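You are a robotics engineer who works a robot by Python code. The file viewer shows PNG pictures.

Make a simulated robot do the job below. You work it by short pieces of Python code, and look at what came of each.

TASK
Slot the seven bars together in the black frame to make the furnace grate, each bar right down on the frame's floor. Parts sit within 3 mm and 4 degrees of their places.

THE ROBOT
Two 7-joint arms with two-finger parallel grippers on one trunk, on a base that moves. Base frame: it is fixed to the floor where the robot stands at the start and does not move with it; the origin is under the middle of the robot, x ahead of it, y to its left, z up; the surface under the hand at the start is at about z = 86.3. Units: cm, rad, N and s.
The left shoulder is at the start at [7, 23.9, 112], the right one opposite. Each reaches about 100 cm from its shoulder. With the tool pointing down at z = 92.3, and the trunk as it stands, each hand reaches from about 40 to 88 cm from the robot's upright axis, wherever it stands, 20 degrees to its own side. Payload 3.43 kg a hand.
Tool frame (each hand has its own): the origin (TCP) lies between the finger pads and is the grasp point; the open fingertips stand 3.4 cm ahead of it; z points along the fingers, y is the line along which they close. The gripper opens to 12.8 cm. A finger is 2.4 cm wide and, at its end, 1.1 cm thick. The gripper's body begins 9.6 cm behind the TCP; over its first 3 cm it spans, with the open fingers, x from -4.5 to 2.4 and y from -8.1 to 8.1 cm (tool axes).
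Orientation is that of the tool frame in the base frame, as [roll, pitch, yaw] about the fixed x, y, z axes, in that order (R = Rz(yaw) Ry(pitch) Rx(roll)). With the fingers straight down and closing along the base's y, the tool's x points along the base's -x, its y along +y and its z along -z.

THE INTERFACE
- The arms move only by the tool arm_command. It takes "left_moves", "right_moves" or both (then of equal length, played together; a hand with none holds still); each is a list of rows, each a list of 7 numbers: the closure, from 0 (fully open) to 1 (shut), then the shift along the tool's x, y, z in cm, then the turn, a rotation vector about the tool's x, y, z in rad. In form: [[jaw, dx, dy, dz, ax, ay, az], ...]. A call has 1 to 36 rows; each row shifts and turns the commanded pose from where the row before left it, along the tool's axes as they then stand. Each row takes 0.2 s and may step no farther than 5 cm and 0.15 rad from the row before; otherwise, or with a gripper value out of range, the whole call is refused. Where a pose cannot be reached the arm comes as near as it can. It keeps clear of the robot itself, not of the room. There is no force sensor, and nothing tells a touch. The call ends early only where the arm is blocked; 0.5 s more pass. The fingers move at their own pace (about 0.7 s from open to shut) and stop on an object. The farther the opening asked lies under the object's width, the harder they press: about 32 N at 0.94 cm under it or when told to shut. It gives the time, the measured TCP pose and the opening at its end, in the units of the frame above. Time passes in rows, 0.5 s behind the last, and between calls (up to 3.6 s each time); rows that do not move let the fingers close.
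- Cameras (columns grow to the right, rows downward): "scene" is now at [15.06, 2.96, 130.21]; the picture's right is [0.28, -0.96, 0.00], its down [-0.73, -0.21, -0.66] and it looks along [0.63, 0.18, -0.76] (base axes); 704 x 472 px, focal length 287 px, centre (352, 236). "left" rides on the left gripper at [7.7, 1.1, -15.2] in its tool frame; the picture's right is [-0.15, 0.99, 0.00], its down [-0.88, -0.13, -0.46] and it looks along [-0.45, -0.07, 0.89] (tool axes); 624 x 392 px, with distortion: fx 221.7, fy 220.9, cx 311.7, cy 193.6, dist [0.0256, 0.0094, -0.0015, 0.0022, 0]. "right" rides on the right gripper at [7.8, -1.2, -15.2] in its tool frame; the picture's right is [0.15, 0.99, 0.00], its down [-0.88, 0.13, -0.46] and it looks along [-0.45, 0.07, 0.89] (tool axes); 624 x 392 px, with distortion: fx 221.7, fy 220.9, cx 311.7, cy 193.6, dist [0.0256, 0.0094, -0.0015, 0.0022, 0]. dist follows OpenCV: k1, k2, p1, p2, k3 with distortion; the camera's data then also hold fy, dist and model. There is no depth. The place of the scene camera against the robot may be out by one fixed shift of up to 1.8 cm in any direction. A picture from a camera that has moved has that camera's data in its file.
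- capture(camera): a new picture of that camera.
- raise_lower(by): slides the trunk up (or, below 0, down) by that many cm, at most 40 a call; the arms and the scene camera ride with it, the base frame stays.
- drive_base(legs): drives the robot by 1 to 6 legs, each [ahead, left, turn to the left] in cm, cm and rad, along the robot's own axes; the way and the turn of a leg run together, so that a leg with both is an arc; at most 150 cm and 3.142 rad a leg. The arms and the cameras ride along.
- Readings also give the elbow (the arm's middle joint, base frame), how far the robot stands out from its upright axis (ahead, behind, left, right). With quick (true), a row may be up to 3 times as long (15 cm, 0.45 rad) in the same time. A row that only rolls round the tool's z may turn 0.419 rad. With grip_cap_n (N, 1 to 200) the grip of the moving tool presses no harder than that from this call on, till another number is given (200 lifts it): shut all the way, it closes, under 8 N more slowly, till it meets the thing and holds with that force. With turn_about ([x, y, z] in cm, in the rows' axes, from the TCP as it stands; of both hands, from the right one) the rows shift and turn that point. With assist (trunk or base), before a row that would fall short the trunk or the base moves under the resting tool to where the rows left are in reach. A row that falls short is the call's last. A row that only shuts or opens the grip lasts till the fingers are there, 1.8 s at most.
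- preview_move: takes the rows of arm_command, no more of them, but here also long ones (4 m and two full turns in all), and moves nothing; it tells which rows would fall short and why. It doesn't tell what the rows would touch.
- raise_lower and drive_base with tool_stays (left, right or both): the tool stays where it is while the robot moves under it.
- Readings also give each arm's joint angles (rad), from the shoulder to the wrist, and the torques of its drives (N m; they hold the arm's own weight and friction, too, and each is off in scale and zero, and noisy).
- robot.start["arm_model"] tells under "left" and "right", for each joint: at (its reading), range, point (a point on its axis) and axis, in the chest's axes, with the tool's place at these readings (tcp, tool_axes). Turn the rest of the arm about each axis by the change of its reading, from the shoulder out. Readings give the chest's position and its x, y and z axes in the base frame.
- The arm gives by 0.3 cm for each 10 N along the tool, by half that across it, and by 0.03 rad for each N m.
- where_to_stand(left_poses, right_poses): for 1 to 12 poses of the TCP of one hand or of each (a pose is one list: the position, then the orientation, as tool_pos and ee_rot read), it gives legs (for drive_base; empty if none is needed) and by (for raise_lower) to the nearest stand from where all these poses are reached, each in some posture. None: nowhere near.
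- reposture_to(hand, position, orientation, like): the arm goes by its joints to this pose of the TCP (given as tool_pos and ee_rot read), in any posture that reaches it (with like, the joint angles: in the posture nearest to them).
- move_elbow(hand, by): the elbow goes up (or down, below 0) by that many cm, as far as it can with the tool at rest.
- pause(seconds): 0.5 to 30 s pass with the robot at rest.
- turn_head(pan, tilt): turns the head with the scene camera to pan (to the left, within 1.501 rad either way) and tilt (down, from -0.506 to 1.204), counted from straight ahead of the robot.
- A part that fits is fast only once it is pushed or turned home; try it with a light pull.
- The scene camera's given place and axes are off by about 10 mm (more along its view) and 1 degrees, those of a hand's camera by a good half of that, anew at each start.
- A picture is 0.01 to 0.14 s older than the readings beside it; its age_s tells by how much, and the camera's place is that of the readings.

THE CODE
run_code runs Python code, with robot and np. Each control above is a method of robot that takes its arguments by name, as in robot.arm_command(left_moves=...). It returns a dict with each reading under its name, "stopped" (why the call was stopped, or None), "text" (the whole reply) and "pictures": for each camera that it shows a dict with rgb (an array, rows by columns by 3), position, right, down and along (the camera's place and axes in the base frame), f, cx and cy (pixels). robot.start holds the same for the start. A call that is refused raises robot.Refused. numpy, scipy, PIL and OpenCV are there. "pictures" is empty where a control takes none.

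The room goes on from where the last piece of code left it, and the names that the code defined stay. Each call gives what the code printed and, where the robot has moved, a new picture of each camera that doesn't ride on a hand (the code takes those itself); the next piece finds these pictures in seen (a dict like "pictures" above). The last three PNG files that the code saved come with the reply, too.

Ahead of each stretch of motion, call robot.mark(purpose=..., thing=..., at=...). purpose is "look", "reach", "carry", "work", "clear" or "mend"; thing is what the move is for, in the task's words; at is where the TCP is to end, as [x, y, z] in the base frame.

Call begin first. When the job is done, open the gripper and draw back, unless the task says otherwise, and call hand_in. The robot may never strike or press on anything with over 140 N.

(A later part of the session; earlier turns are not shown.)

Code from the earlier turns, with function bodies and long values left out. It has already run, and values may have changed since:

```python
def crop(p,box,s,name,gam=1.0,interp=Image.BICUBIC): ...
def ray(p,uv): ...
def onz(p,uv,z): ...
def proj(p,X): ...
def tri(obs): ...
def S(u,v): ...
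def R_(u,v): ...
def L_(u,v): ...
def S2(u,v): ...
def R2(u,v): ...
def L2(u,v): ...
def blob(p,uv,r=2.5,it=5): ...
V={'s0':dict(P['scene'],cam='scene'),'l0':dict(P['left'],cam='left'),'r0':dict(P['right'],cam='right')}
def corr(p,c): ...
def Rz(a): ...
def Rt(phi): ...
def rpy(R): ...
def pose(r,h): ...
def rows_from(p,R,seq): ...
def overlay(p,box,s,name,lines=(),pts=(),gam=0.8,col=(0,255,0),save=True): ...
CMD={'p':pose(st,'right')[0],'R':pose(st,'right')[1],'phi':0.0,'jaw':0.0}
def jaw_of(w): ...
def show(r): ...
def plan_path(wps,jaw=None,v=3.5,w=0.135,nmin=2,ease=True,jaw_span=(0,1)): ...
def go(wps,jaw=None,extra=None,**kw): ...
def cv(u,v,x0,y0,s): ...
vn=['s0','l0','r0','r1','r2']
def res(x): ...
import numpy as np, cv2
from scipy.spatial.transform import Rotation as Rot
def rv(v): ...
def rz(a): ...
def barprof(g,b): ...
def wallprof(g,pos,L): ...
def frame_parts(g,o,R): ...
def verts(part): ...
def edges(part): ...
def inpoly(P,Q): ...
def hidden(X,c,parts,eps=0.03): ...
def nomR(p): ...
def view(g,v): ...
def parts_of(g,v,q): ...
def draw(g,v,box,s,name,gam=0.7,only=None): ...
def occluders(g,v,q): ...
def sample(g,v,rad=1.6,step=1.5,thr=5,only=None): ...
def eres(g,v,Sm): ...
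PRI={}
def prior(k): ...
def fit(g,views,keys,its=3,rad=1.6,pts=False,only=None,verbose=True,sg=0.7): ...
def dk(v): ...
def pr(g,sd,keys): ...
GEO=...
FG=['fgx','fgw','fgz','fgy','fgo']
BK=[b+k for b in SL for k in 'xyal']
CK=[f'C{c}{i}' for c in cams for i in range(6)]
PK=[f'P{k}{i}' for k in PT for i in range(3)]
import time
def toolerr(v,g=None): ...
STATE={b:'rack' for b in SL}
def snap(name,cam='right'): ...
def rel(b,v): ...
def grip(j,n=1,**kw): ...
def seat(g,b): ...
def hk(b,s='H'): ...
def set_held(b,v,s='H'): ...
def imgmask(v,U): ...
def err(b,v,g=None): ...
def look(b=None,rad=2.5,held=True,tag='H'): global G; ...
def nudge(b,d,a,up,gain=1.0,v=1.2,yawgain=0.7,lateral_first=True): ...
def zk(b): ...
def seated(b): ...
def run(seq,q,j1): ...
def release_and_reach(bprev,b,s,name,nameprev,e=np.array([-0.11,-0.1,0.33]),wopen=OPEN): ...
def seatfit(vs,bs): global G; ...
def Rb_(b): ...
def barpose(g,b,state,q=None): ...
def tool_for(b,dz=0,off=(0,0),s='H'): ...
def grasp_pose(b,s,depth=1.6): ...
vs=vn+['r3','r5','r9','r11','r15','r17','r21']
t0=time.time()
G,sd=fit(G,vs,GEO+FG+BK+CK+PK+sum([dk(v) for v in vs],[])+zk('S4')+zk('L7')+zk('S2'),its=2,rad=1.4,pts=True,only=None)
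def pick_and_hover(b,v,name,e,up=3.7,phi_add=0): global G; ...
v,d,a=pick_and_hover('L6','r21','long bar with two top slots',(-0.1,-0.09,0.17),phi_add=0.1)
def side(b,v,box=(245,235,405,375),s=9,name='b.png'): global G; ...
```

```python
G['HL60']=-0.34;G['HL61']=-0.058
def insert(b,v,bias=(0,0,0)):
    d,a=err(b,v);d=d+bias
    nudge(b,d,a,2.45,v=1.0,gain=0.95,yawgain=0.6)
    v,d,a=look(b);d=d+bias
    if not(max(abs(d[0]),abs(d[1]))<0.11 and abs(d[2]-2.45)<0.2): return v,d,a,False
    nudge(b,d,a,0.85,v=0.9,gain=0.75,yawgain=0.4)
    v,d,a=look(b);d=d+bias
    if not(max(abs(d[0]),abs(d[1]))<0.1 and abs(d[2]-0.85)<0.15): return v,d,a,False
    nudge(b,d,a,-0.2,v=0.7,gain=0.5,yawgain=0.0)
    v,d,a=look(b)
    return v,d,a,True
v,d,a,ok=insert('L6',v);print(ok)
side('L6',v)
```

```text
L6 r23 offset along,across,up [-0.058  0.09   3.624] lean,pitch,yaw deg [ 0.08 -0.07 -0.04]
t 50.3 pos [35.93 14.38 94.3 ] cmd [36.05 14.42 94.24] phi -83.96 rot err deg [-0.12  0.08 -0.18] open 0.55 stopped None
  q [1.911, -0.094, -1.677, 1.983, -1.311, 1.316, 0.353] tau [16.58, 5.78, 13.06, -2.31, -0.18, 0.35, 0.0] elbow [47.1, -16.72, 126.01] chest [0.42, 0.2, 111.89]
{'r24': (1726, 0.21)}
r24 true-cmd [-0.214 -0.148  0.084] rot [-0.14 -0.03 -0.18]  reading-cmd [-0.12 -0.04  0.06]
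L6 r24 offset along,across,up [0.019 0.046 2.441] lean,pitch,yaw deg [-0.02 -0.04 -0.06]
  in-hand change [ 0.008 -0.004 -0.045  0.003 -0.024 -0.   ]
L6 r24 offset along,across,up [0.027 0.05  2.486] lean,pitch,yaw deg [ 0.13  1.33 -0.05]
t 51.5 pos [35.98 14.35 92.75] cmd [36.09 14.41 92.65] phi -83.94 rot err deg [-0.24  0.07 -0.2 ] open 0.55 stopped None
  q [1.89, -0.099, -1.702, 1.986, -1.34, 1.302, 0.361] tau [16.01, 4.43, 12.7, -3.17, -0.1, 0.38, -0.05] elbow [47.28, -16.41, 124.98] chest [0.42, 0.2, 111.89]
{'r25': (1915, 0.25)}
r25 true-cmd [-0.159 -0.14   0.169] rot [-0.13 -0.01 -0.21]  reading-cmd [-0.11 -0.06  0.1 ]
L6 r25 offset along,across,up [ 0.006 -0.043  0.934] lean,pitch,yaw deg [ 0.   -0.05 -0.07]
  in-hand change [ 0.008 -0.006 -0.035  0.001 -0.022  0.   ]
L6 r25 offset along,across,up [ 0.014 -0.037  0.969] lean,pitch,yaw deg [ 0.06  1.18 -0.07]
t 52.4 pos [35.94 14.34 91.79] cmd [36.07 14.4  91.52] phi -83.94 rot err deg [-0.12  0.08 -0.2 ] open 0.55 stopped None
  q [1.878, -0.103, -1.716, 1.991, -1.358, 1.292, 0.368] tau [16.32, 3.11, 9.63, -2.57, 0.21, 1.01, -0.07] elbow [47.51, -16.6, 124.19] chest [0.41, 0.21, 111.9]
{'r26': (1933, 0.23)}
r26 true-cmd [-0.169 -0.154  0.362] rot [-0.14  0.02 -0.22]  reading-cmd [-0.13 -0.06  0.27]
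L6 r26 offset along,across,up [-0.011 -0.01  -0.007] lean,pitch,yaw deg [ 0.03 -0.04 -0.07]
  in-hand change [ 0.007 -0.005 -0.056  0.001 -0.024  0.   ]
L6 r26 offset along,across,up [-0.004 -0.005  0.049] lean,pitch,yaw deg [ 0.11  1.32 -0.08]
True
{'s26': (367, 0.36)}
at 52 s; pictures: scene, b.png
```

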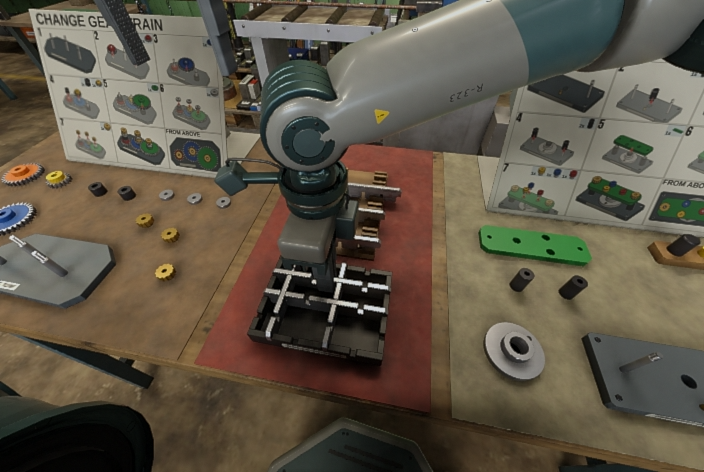

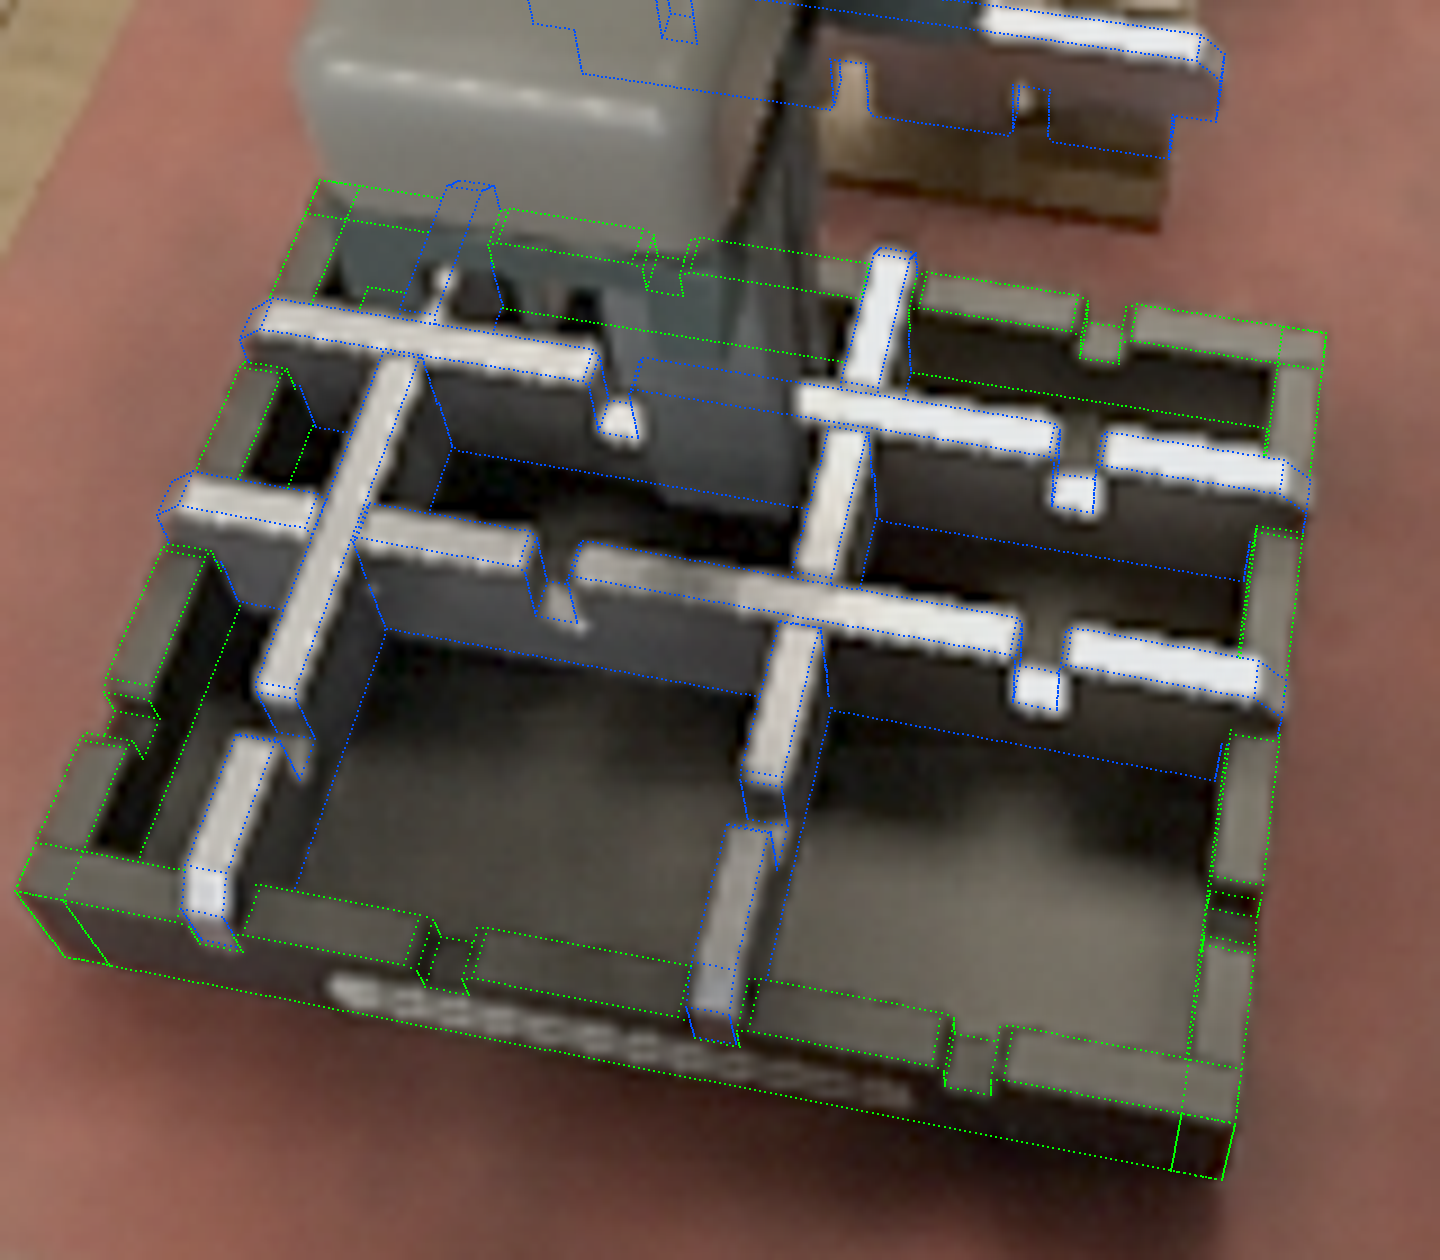

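```python
r=release_and_reach('L6','S1',1.40,'short bar with one top slot','long bar with two top slots',e=np.array([-0.12,-0.09,0.29]),wopen=2.1)
v=look();rel('S1',v)
draw(G,v,(0,0,480,245),3.3,'a.png')
```

```text
t 52.9 pos [36.   14.3  91.62] cmd [36.07 14.4  91.52] phi -83.94 rot err deg [-0.19  0.13 -0.2 ] open 2.08 stopped None
  q [1.874, -0.103, -1.719, 1.99, -1.361, 1.292, 0.368] tau [15.99, 3.33, 11.53, -2.58, -0.08, 0.47, 0.01] elbow [47.48, -16.31, 123.93] chest [0.42, 0.19, 111.89]
8 every row is in reach
t 55.2 pos [44.75 13.38 91.71] cmd [44.97 13.39 91.56] phi -84.17 rot err deg [-0.08 -0.33 -0.15] open 2.25 stopped None
  q [1.836, -0.024, -1.74, 1.815, -1.36, 1.342, 0.122] tau [17.67, 3.35, 12.81, -3.87, -0.16, 0.38, -0.07] elbow [48.29, -19.69, 122.52] chest [0.48, 0.21, 111.71]
{'r27': (2888, 0.38)}
r27 true-cmd [-0.179 -0.08   0.278] rot [-0.08 -0.25 -0.07]  reading-cmd [-0.22 -0.01  0.15]
fingertip centre in bar frame (s,w,z) [ 1.39  -0.027 -1.613] tool x, z in bar frame [-1.      0.     -0.0017] [ 0.0017  0.0031 -1.    ]
at 55 s; pictures: scene, a.png
```

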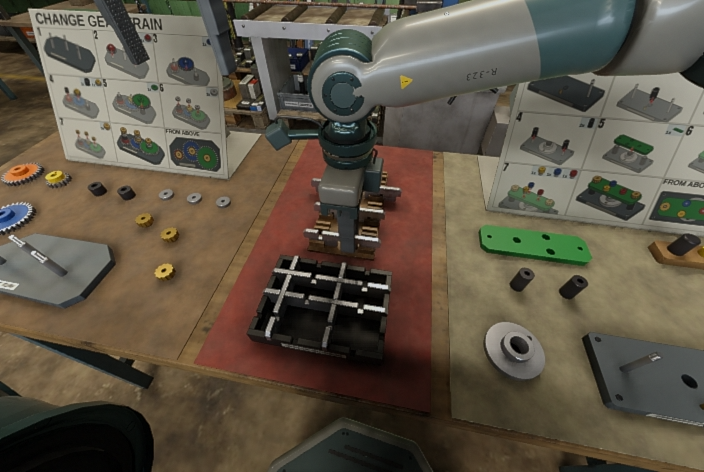

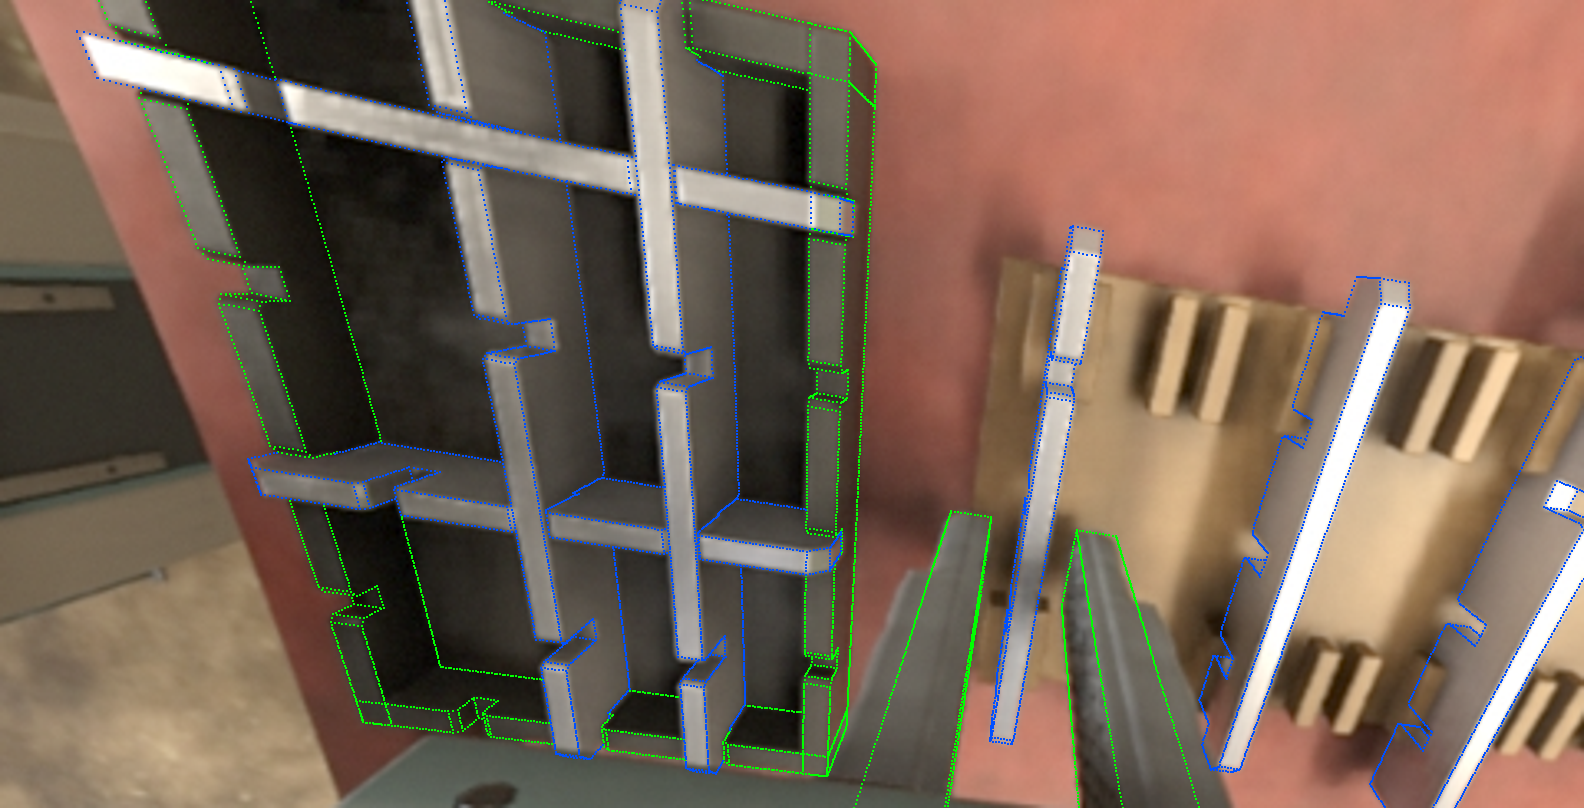

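```python
seatfit([v],['S4','L7','S2','L6']);rel('S1',v)
v,d,a=pick_and_hover('S1',v,'short bar with one top slot',(-0.13,-0.0,0.2),phi_add=0.05)
seatfit([v],['S4','L7','S2','L6']);d,a=err('S1',v)
draw(G,v,(220,20,520,260),5.2,'a.png',0.6)
side('S1',v)
```

```text
{'r27': (2167, 0.27)}
S4 along,across,up [ 0.021 -0.021 -0.016] lean,pitch,yaw [-0.24  0.39 -0.11] sd [0.043 0.035 0.08  0.005 0.008 0.003]
L7 along,across,up [ 0.016 -0.016  0.017] lean,pitch,yaw [ 0.26  0.15 -0.1 ] sd [0.018 0.025 0.04  0.004 0.005 0.003]
S2 along,across,up [-0.017 -0.014 -0.089] lean,pitch,yaw [-0.69  0.48  0.03] sd [0.037 0.006 0.071 0.014 0.006 0.001]
L6 along,across,up [-0.014 -0.027  0.041] lean,pitch,yaw [0.07 0.06 0.04] sd [0.021 0.021 0.048 0.004 0.006 0.003]
fingertip centre in bar frame (s,w,z) [ 1.394 -0.023 -1.638] tool x, z in bar frame [-1.0e+00 -5.0e-04 -2.8e-03] [ 0.0028  0.0041 -1.    ]
t 55.8 pos [44.78 13.36 91.71] cmd [44.97 13.39 91.56] phi -84.17 rot err deg [-0.08 -0.33 -0.15] open 0.54 stopped None
  q [1.836, -0.024, -1.74, 1.813, -1.358, 1.344, 0.12] tau [16.95, 3.19, 12.49, -3.22, -0.03, 0.41, -0.16] elbow [48.29, -19.69, 122.52] chest [0.47, 0.21, 111.71]
{'r28': (2963, 0.29)}
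r28 true-cmd [-0.15  -0.099  0.26 ] rot [-0.14 -0.26 -0.02]  reading-cmd [-0.19 -0.03  0.15]
pre [ 1.5   -0.016  1.764] post [ 1.521 -0.041  1.771]
held [ 1.52  -0.074  1.771 -0.     0.003  0.   ]
hover [34.85213666  8.43072542 95.3223539 ] 5.8360302193476885
16 every row is in reach
t 59.4 pos [34.92  8.59 95.35] cmd [34.85  8.43 95.32] phi 5.84 rot err deg [ 0.07  0.18 -0.07] open 0.58 stopped None
  q [1.792, 0.037, -1.543, 2.15, -1.368, 1.48, -1.136] tau [17.35, 1.89, 11.78, -2.87, 0.02, 0.48, 0.01] elbow [48.72, -22.25, 121.52] chest [0.5, 0.15, 112.07]
{'r29': (1264, 0.29)}
r29 true-cmd [-0.055  0.064  0.155] rot [-0.09  0.16 -0.01]  reading-cmd [0.07 0.16 0.03]
S1 r29 offset along,across,up [0.076 0.053 3.66 ] lean,pitch,yaw deg [-0.06  0.33  0.03]
  in-hand change [ 0.019  0.014  0.02  -0.002 -0.011 -0.001]
S1 r29 offset along,across,up [0.057 0.067 3.64 ] lean,pitch,yaw deg [ 0.05 -0.29  0.07]
{'r29': (1373, 0.23)}
S4 along,across,up [ 0.019  0.002 -0.021] lean,pitch,yaw [ 0.08 -0.66 -0.09] sd [0.025 0.047 0.204 0.01  0.023 0.005]
L7 along,across,up [0.029 0.013 0.051] lean,pitch,yaw [-0.17  0.25 -0.17] sd [0.028 0.019 0.07  0.005 0.012 0.003]
S2 along,across,up [ 0.022 -0.011 -0.023] lean,pitch,yaw [0.02 0.26 0.21] sd [0.019 0.054 0.093 0.011 0.011 0.006]
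L6 along,across,up [-0.017  0.005  0.026] lean,pitch,yaw [-0.38  0.41 -0.1 ] sd [0.034 0.035 0.075 0.012 0.012 0.005]
S1 r29 offset along,across,up [0.064 0.075 3.619] lean,pitch,yaw deg [-0.01  0.2   0.05]
{'s29': (367, 0.36)}
at 59 s; pictures: scene, a.png, b.png
```

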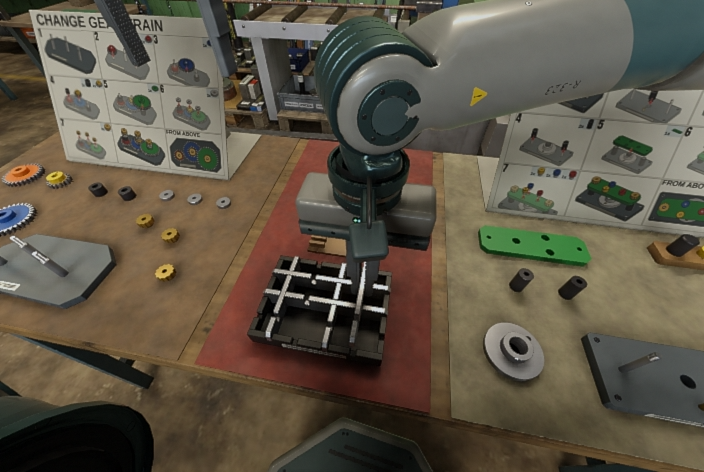

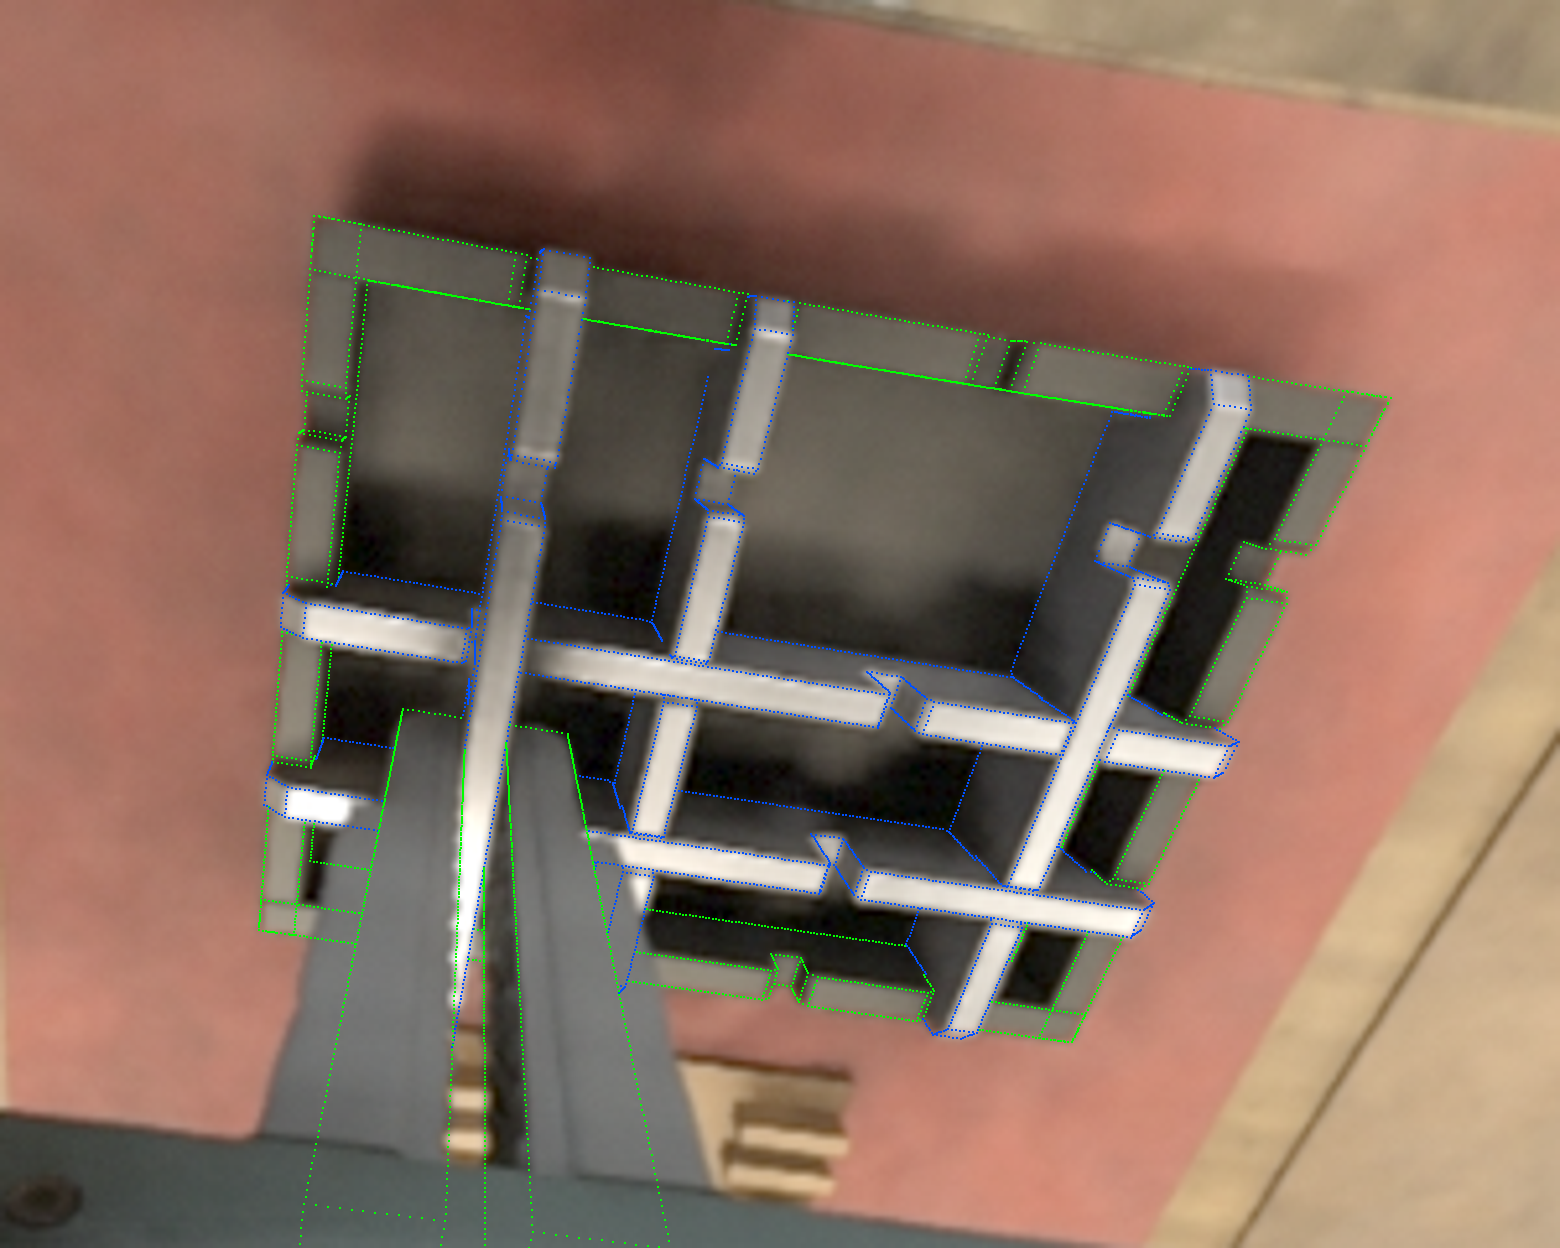

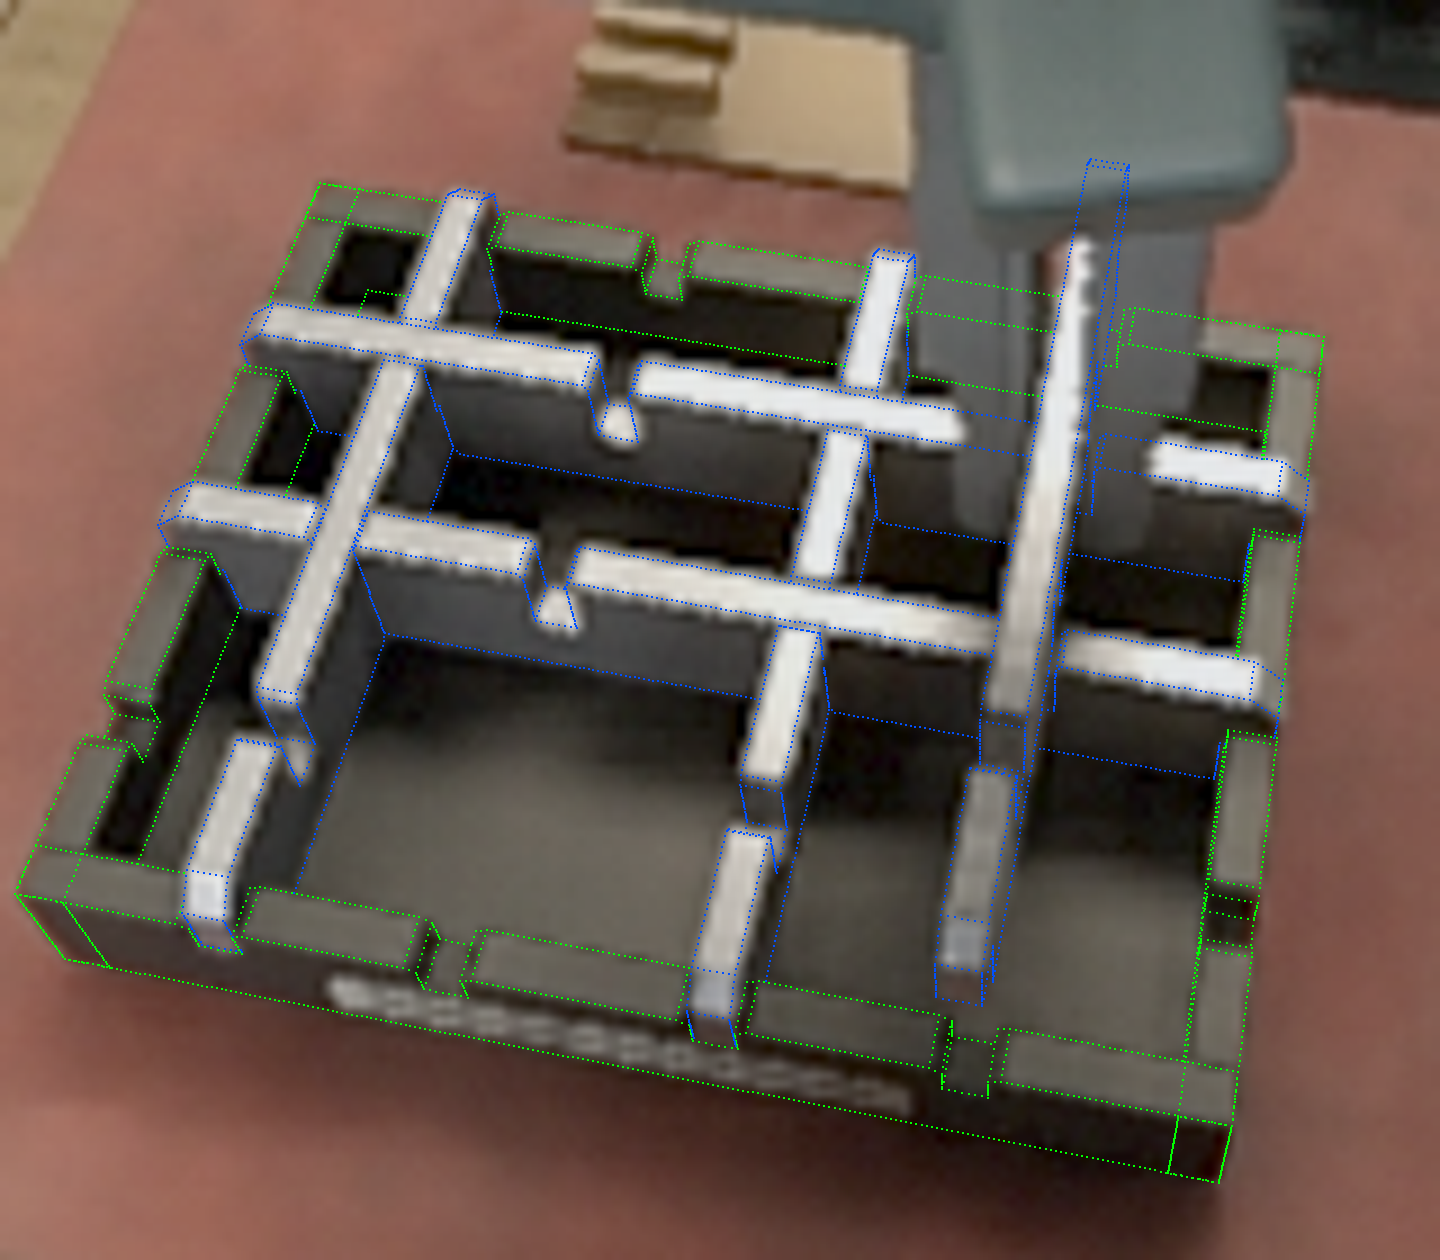

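```python
v,d,a,ok=insert('S1',v);print(ok)
draw(G,v,(220,20,520,260),5.2,'a.png',0.6)
side('S1',v)
```

```text
S1 r29 offset along,across,up [0.064 0.075 3.619] lean,pitch,yaw deg [-0.01  0.2   0.05]
t 60.5 pos [34.76  8.24 94.27] cmd [34.8   8.35 94.15] phi 5.81 rot err deg [ 0.06  0.29 -0.16] open 0.58 stopped None
  q [1.775, 0.037, -1.562, 2.159, -1.393, 1.471, -1.129] tau [16.56, 1.75, 12.16, -2.92, -0.14, 0.26, 0.0] elbow [48.94, -22.35, 120.68] chest [0.49, 0.15, 112.07]
{'r30': (1462, 0.23)}
r30 true-cmd [-0.032  0.024  0.166] rot [-0.08  0.1  -0.08]  reading-cmd [-0.04 -0.11  0.12]
S1 r30 offset along,across,up [ 0.042 -0.058  2.5  ] lean,pitch,yaw deg [-0.06  0.27 -0.06]
  in-hand change [ 0.012  0.013  0.028 -0.002 -0.004 -0.001]
S1 r30 offset along,across,up [ 0.03  -0.045  2.472] lean,pitch,yaw deg [ 0.08  0.06 -0.02]
t 61.4 pos [34.92  8.3  92.58] cmd [34.78  8.4  92.5 ] phi 5.83 rot err deg [ 0.07  0.18 -0.18] open 0.58 stopped None
  q [1.751, 0.033, -1.588, 2.168, -1.431, 1.461, -1.117] tau [16.66, 0.15, 11.47, -1.95, 0.28, 0.42, -0.06] elbow [49.36, -22.3, 119.53] chest [0.5, 0.16, 112.07]
{'r31': (1574, 0.26)}
r31 true-cmd [-0.061 -0.039  0.24 ] rot [-0.11  0.13 -0.16]  reading-cmd [ 0.14 -0.1   0.08]
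S1 r31 offset along,across,up [-0.02  -0.072  0.925] lean,pitch,yaw deg [-0.09  0.3  -0.12]
  in-hand change [ 0.022  0.022  0.042 -0.002 -0.011 -0.   ]
S1 r31 offset along,across,up [-0.041 -0.05   0.882] lean,pitch,yaw deg [ 0.   -0.32 -0.12]
t 62.4 pos [34.81  8.45 91.67] cmd [34.79  8.44 91.38] phi 5.83 rot err deg [ 0.09  0.01 -0.07] open 0.58 stopped None
  q [1.738, 0.028, -1.604, 2.169, -1.454, 1.456, -1.11] tau [15.11, -1.07, 9.5, -1.82, 0.31, -0.41, -0.1] elbow [49.35, -21.82, 119.13] chest [0.51, 0.14, 112.08]
{'r32': (1483, 0.25)}
r32 true-cmd [-0.087  0.005  0.428] rot [-0.1  -0.04 -0.09]  reading-cmd [0.02 0.01 0.29]
S1 r32 offset along,across,up [-0.021  0.009 -0.016] lean,pitch,yaw deg [-0.1   0.13 -0.04]
  in-hand change [ 0.027  0.028  0.117 -0.003 -0.019  0.002]
S1 r32 offset along,across,up [-0.048  0.037 -0.134] lean,pitch,yaw deg [ 0.08 -0.97 -0.17]
True
{'s32': (349, 0.32)}
at 62 s; pictures: scene, a.png, b.png
```

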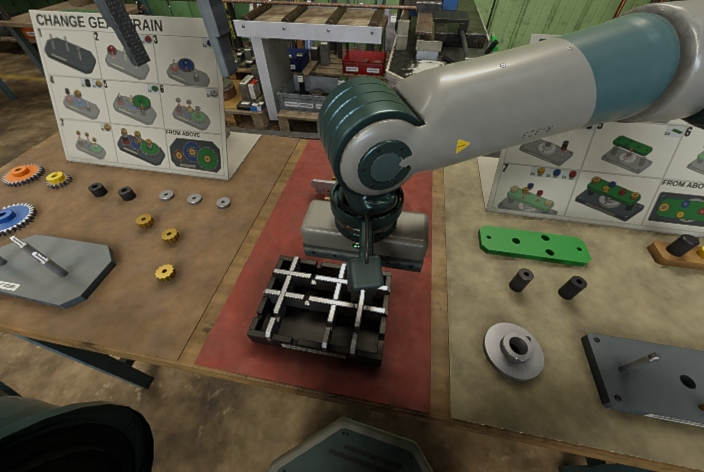

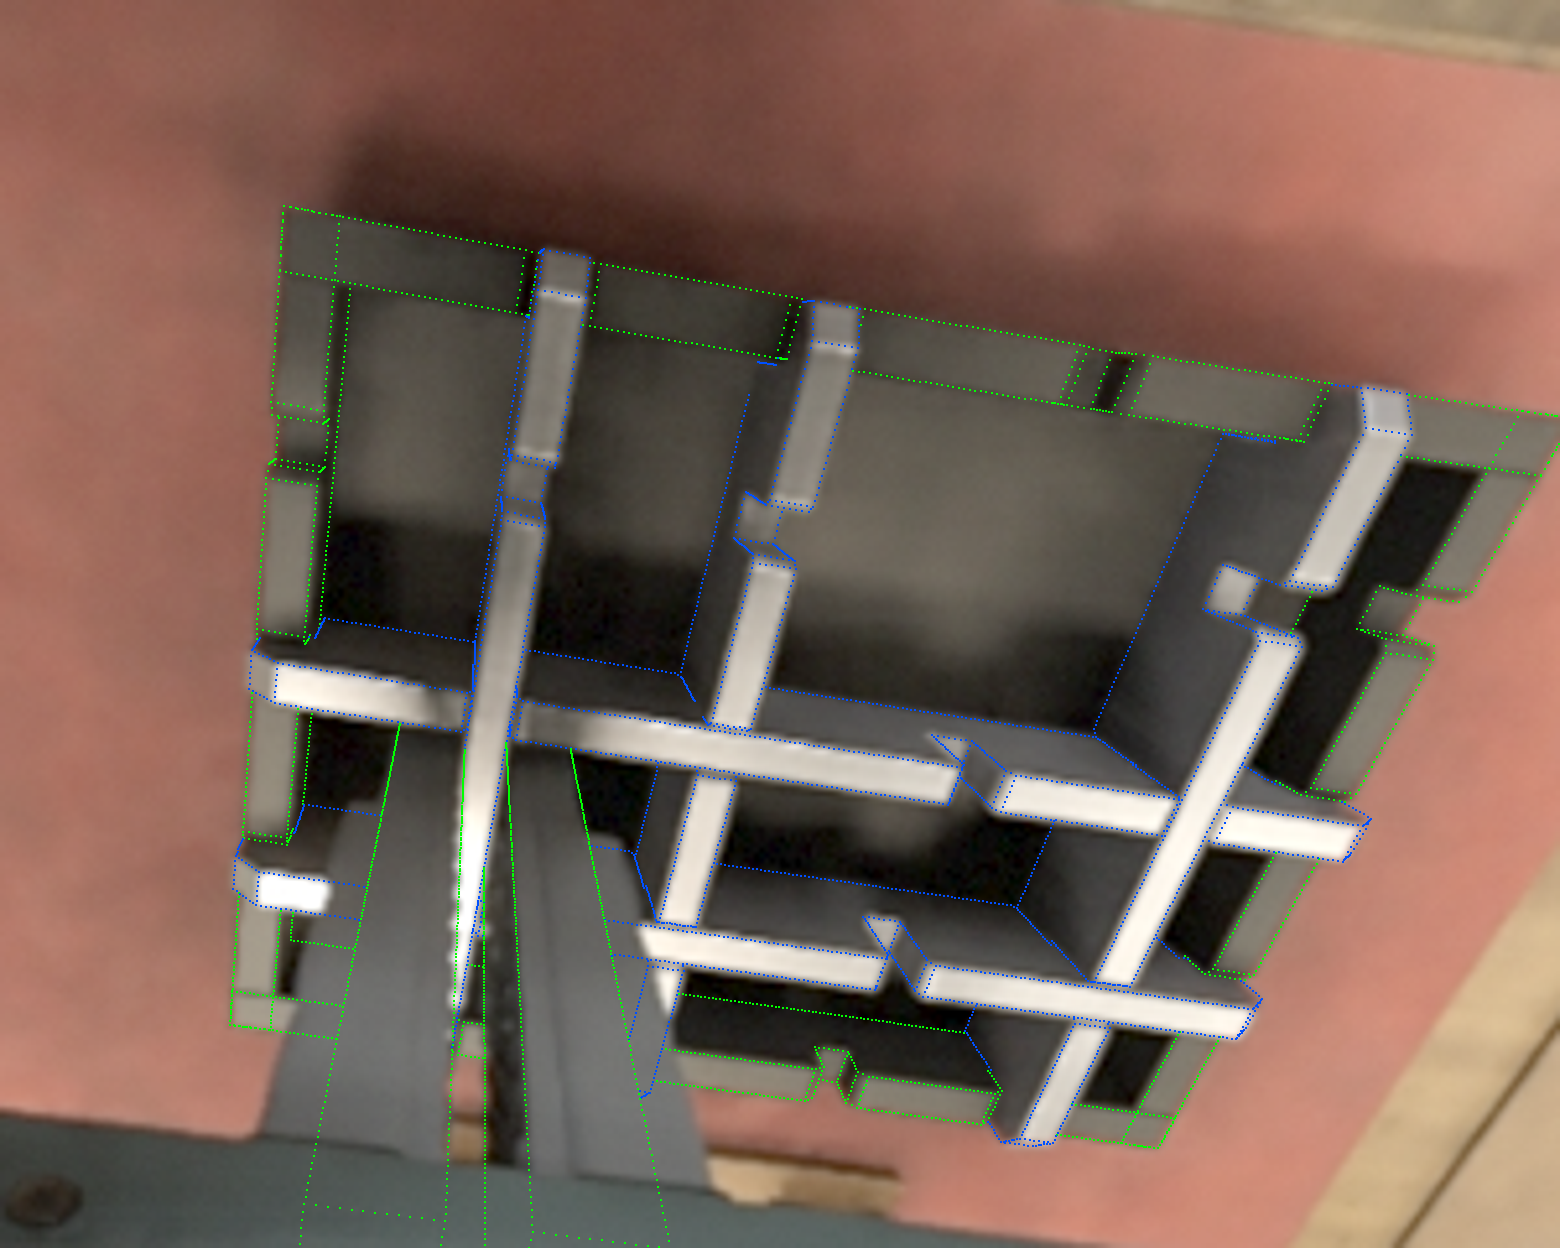

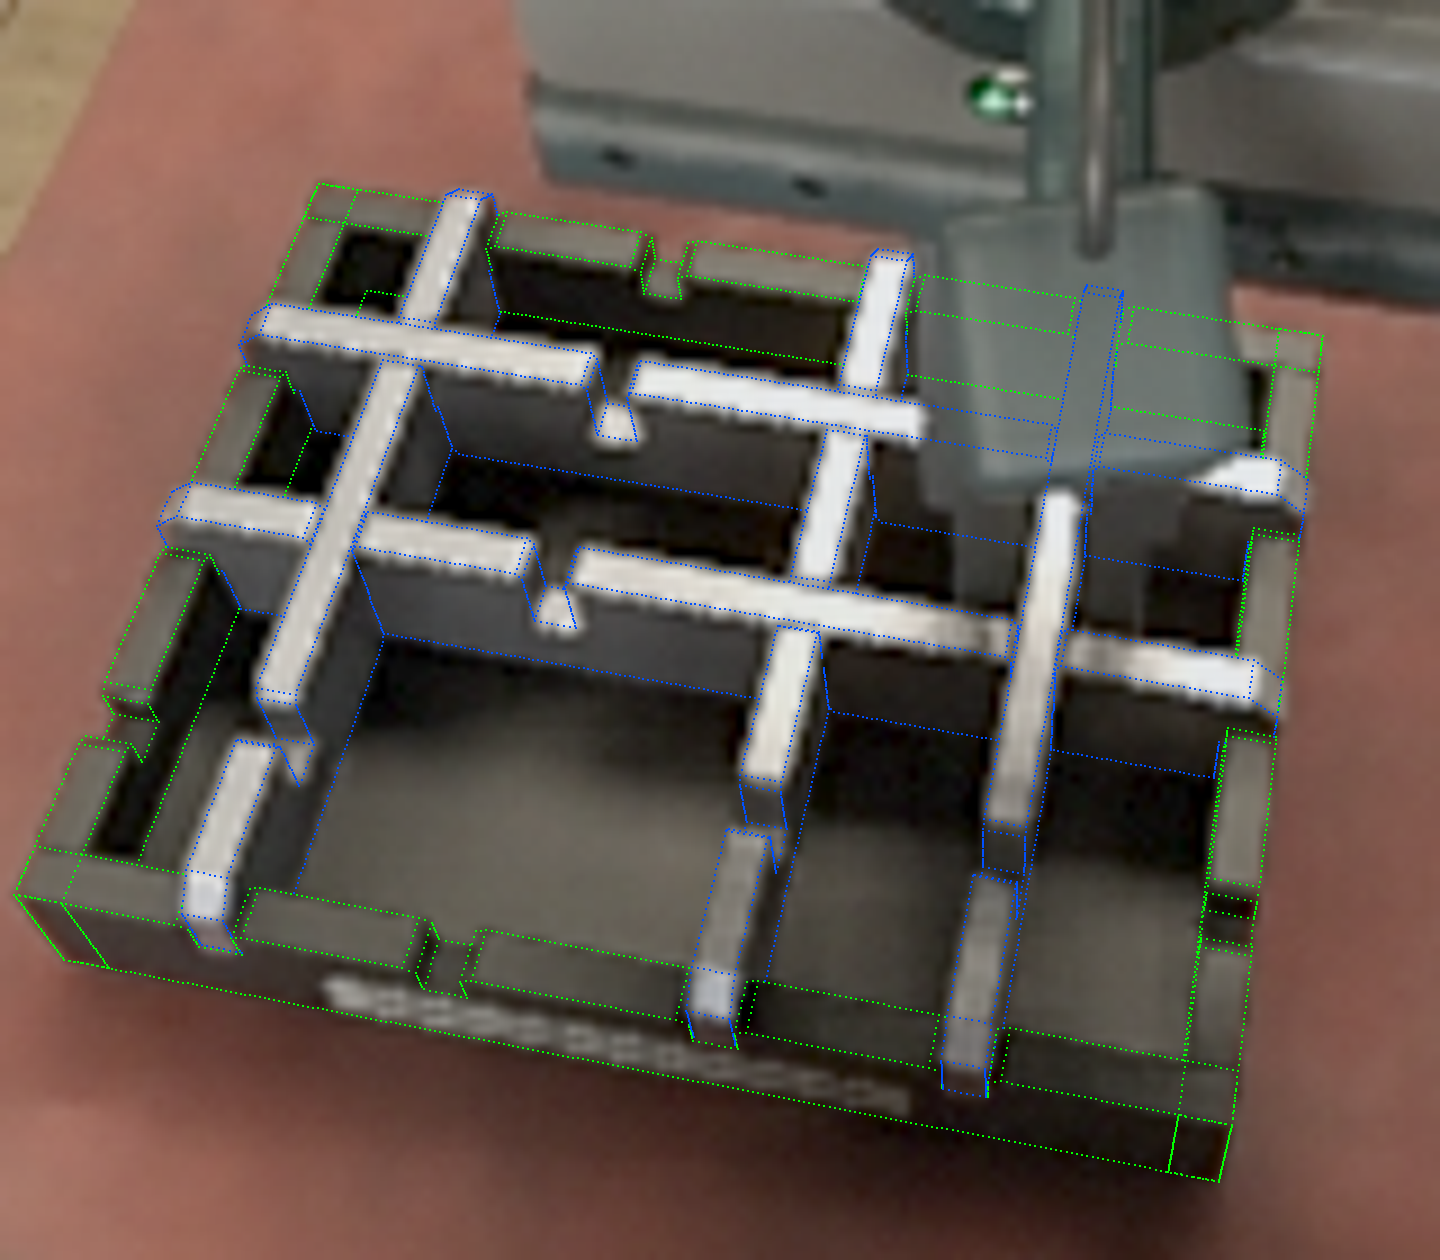

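```python
r=release_and_reach('S1','L5',0.5,'long bar with one top slot','short bar with one top slot',e=np.array([-0.08,-0.12,0.31]),wopen=2.2)
v=look();rel('L5',v)
draw(G,v,(0,0,480,245),3.3,'a.png')
```

```text
t 63.0 pos [34.53  8.38 91.52] cmd [34.79  8.44 91.38] phi 5.83 rot err deg [-0.03 -0.    0.05] open 2.16 stopped None
  q [1.735, 0.028, -1.607, 2.171, -1.456, 1.456, -1.108] tau [16.29, 1.44, 11.53, -2.04, -0.02, 0.3, -0.03] elbow [49.45, -21.87, 119.25] chest [0.47, 0.16, 112.07]
17 every row is in reach
t 67.0 pos [57.99 16.68 91.6 ] cmd [58.3  16.7  91.54] phi -84.15 rot err deg [-0.14 -0.34  0.06] open 2.26 stopped None
  q [1.763, -0.115, -1.74, 1.311, -1.344, 1.436, -0.281] tau [21.33, 2.32, 11.83, -2.89, -0.22, 0.3, -0.01] elbow [48.38, -15.83, 119.03] chest [0.46, 0.22, 111.8]
{'r33': (1501, 0.36)}
r33 true-cmd [-0.207  0.01   0.31 ] rot [-0.15 -0.28  0.16]  reading-cmd [-0.31 -0.02  0.06]
fingertip centre in bar frame (s,w,z) [ 0.631  0.082 -1.601] tool x, z in bar frame [ 1.      0.004  -0.0031] [-0.0031 -0.0039 -1.    ]
at 67 s; pictures: scene, a.png
```

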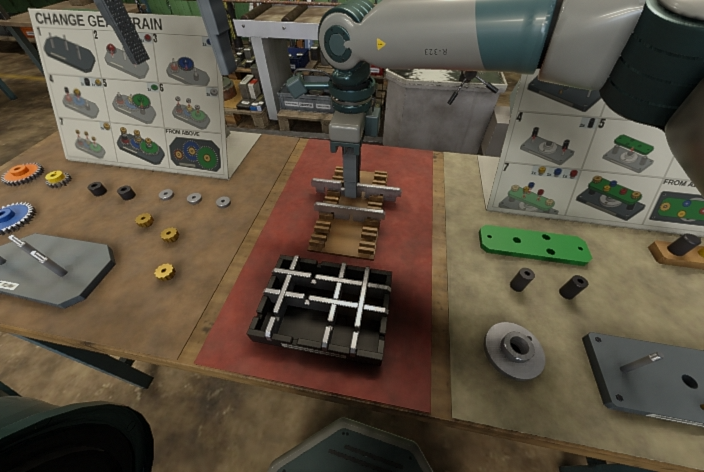

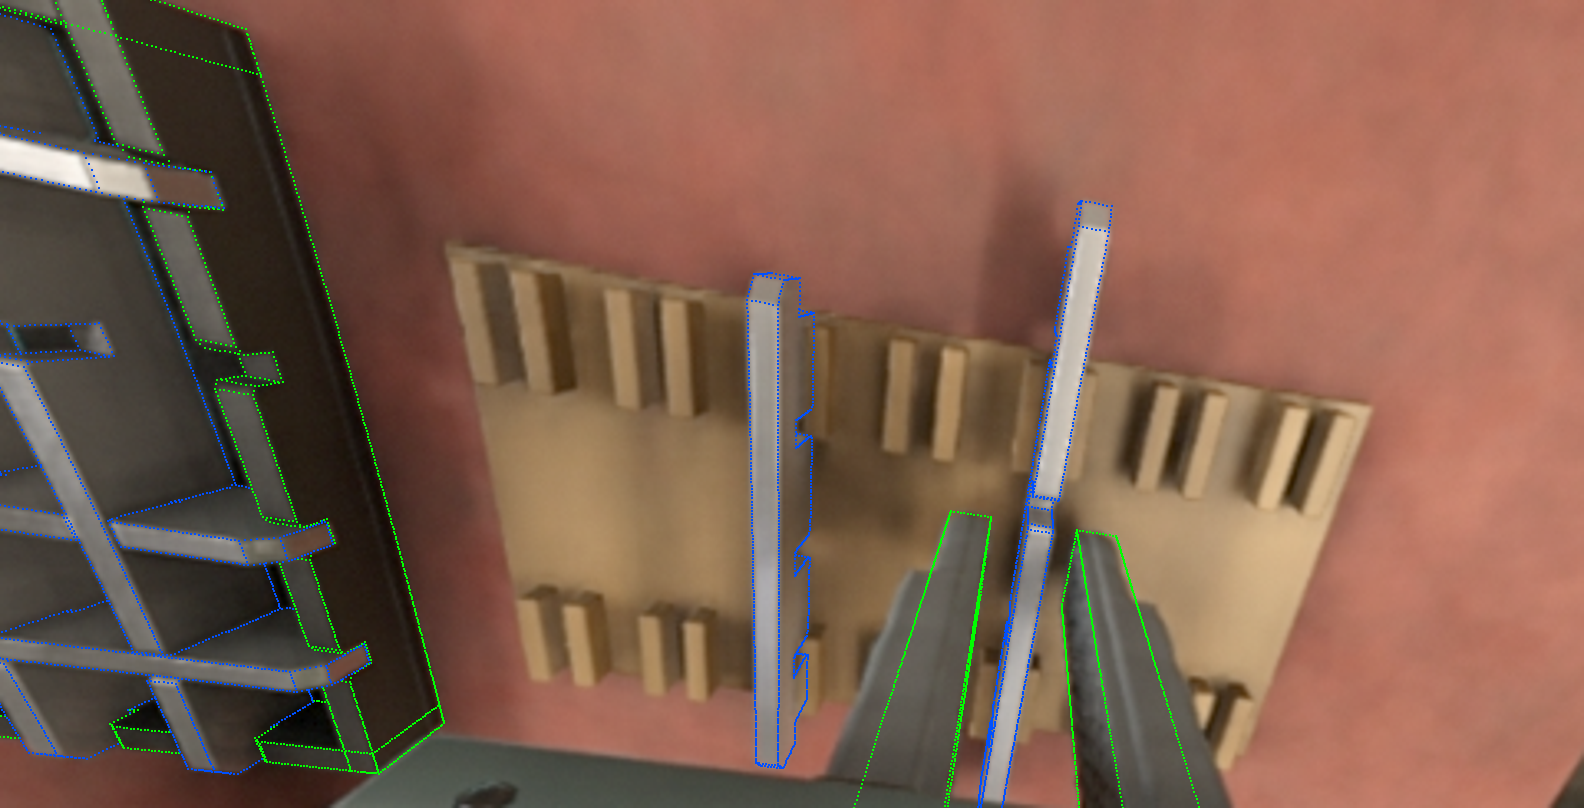

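```python
v,d,a=pick_and_hover('L5',v,'long bar with one top slot',(-0.13,-0.1,0.15),phi_add=0.1)
seatfit([v],['S4','L7','S2','L6','S1']);d,a=err('L5',v)
draw(G,v,(220,20,520,260),5.2,'a.png',0.6)
side('L5',v)
```

```text
t 67.5 pos [58.18 16.69 91.59] cmd [58.3  16.7  91.54] phi -84.15 rot err deg [-0.14 -0.28  0.06] open 0.56 stopped None
  q [1.761, -0.117, -1.74, 1.307, -1.344, 1.438, -0.283] tau [20.5, 0.62, 12.22, -2.69, 0.1, 0.28, -0.07] elbow [48.41, -15.72, 119.36] chest [0.47, 0.2, 111.8]
{'r34': (1398, 0.35)}
r34 true-cmd [-0.127  0.029  0.304] rot [-0.19 -0.26  0.06]  reading-cmd [-0.12 -0.01  0.05]
pre [-0.526  0.038  1.807] post [-0.536 -0.042  1.801]
held [-5.210e-01 -6.200e-02  1.801e+00  0.000e+00  3.000e-03  1.000e-03]
hover [29.03389629 13.83083226 95.40253438] -84.08871832537827
15 every row is in reach
t 71.0 pos [29.05 13.79 95.51] cmd [29.03 13.83 95.4 ] phi -84.09 rot err deg [-0.14 -0.28  0.  ] open 0.57 stopped None
  q [1.96, -0.152, -1.613, 2.119, -1.292, 1.293, 0.548] tau [14.77, 5.73, 11.11, -3.23, -0.14, 0.33, -0.06] elbow [45.74, -14.24, 127.68] chest [0.39, 0.28, 111.85]
{'r35': (1149, 0.28)}
r35 true-cmd [-0.082 -0.12   0.169] rot [-0.07 -0.16  0.1 ]  reading-cmd [ 0.02 -0.04  0.11]
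L5 r35 offset along,across,up [-0.028 -0.053  3.72 ] lean,pitch,yaw deg [-0.15 -0.11  0.2 ]
  in-hand change [ 0.034  0.018 -0.075  0.003 -0.022 -0.   ]
L5 r35 offset along,across,up [ 0.006 -0.07   3.795] lean,pitch,yaw deg [0.03 1.17 0.22]
{'r35': (917, 0.28)}
S4 along,across,up [ 0.003 -0.007  0.028] lean,pitch,yaw [-0.19 -0.01 -0.02] sd [0.078 0.065 0.151 0.012 0.018 0.007]
L7 along,across,up [-0.001  0.04   0.162] lean,pitch,yaw [-0.1  -0.34 -0.04] sd [0.025 0.03  0.116 0.005 0.021 0.005]
S2 along,across,up [ 0.027 -0.021 -0.025] lean,pitch,yaw [-0.24 -0.39  0.13] sd [0.039 0.015 0.12  0.011 0.023 0.003]
L6 along,across,up [-0.003  0.013  0.068] lean,pitch,yaw [-0.32  0.12 -0.06] sd [0.022 0.038 0.098 0.015 0.017 0.006]
S1 along,across,up [-0.025 -0.007 -0.031] lean,pitch,yaw [-0.23  0.23 -0.03] sd [0.08  0.079 0.161 0.032 0.022 0.009]
L5 r35 offset along,across,up [-0.036 -0.045  3.737] lean,pitch,yaw deg [-0.2  -0.21  0.22]
{'s35': (255, 0.36)}
at 71 s; pictures: scene, a.png, b.png
```

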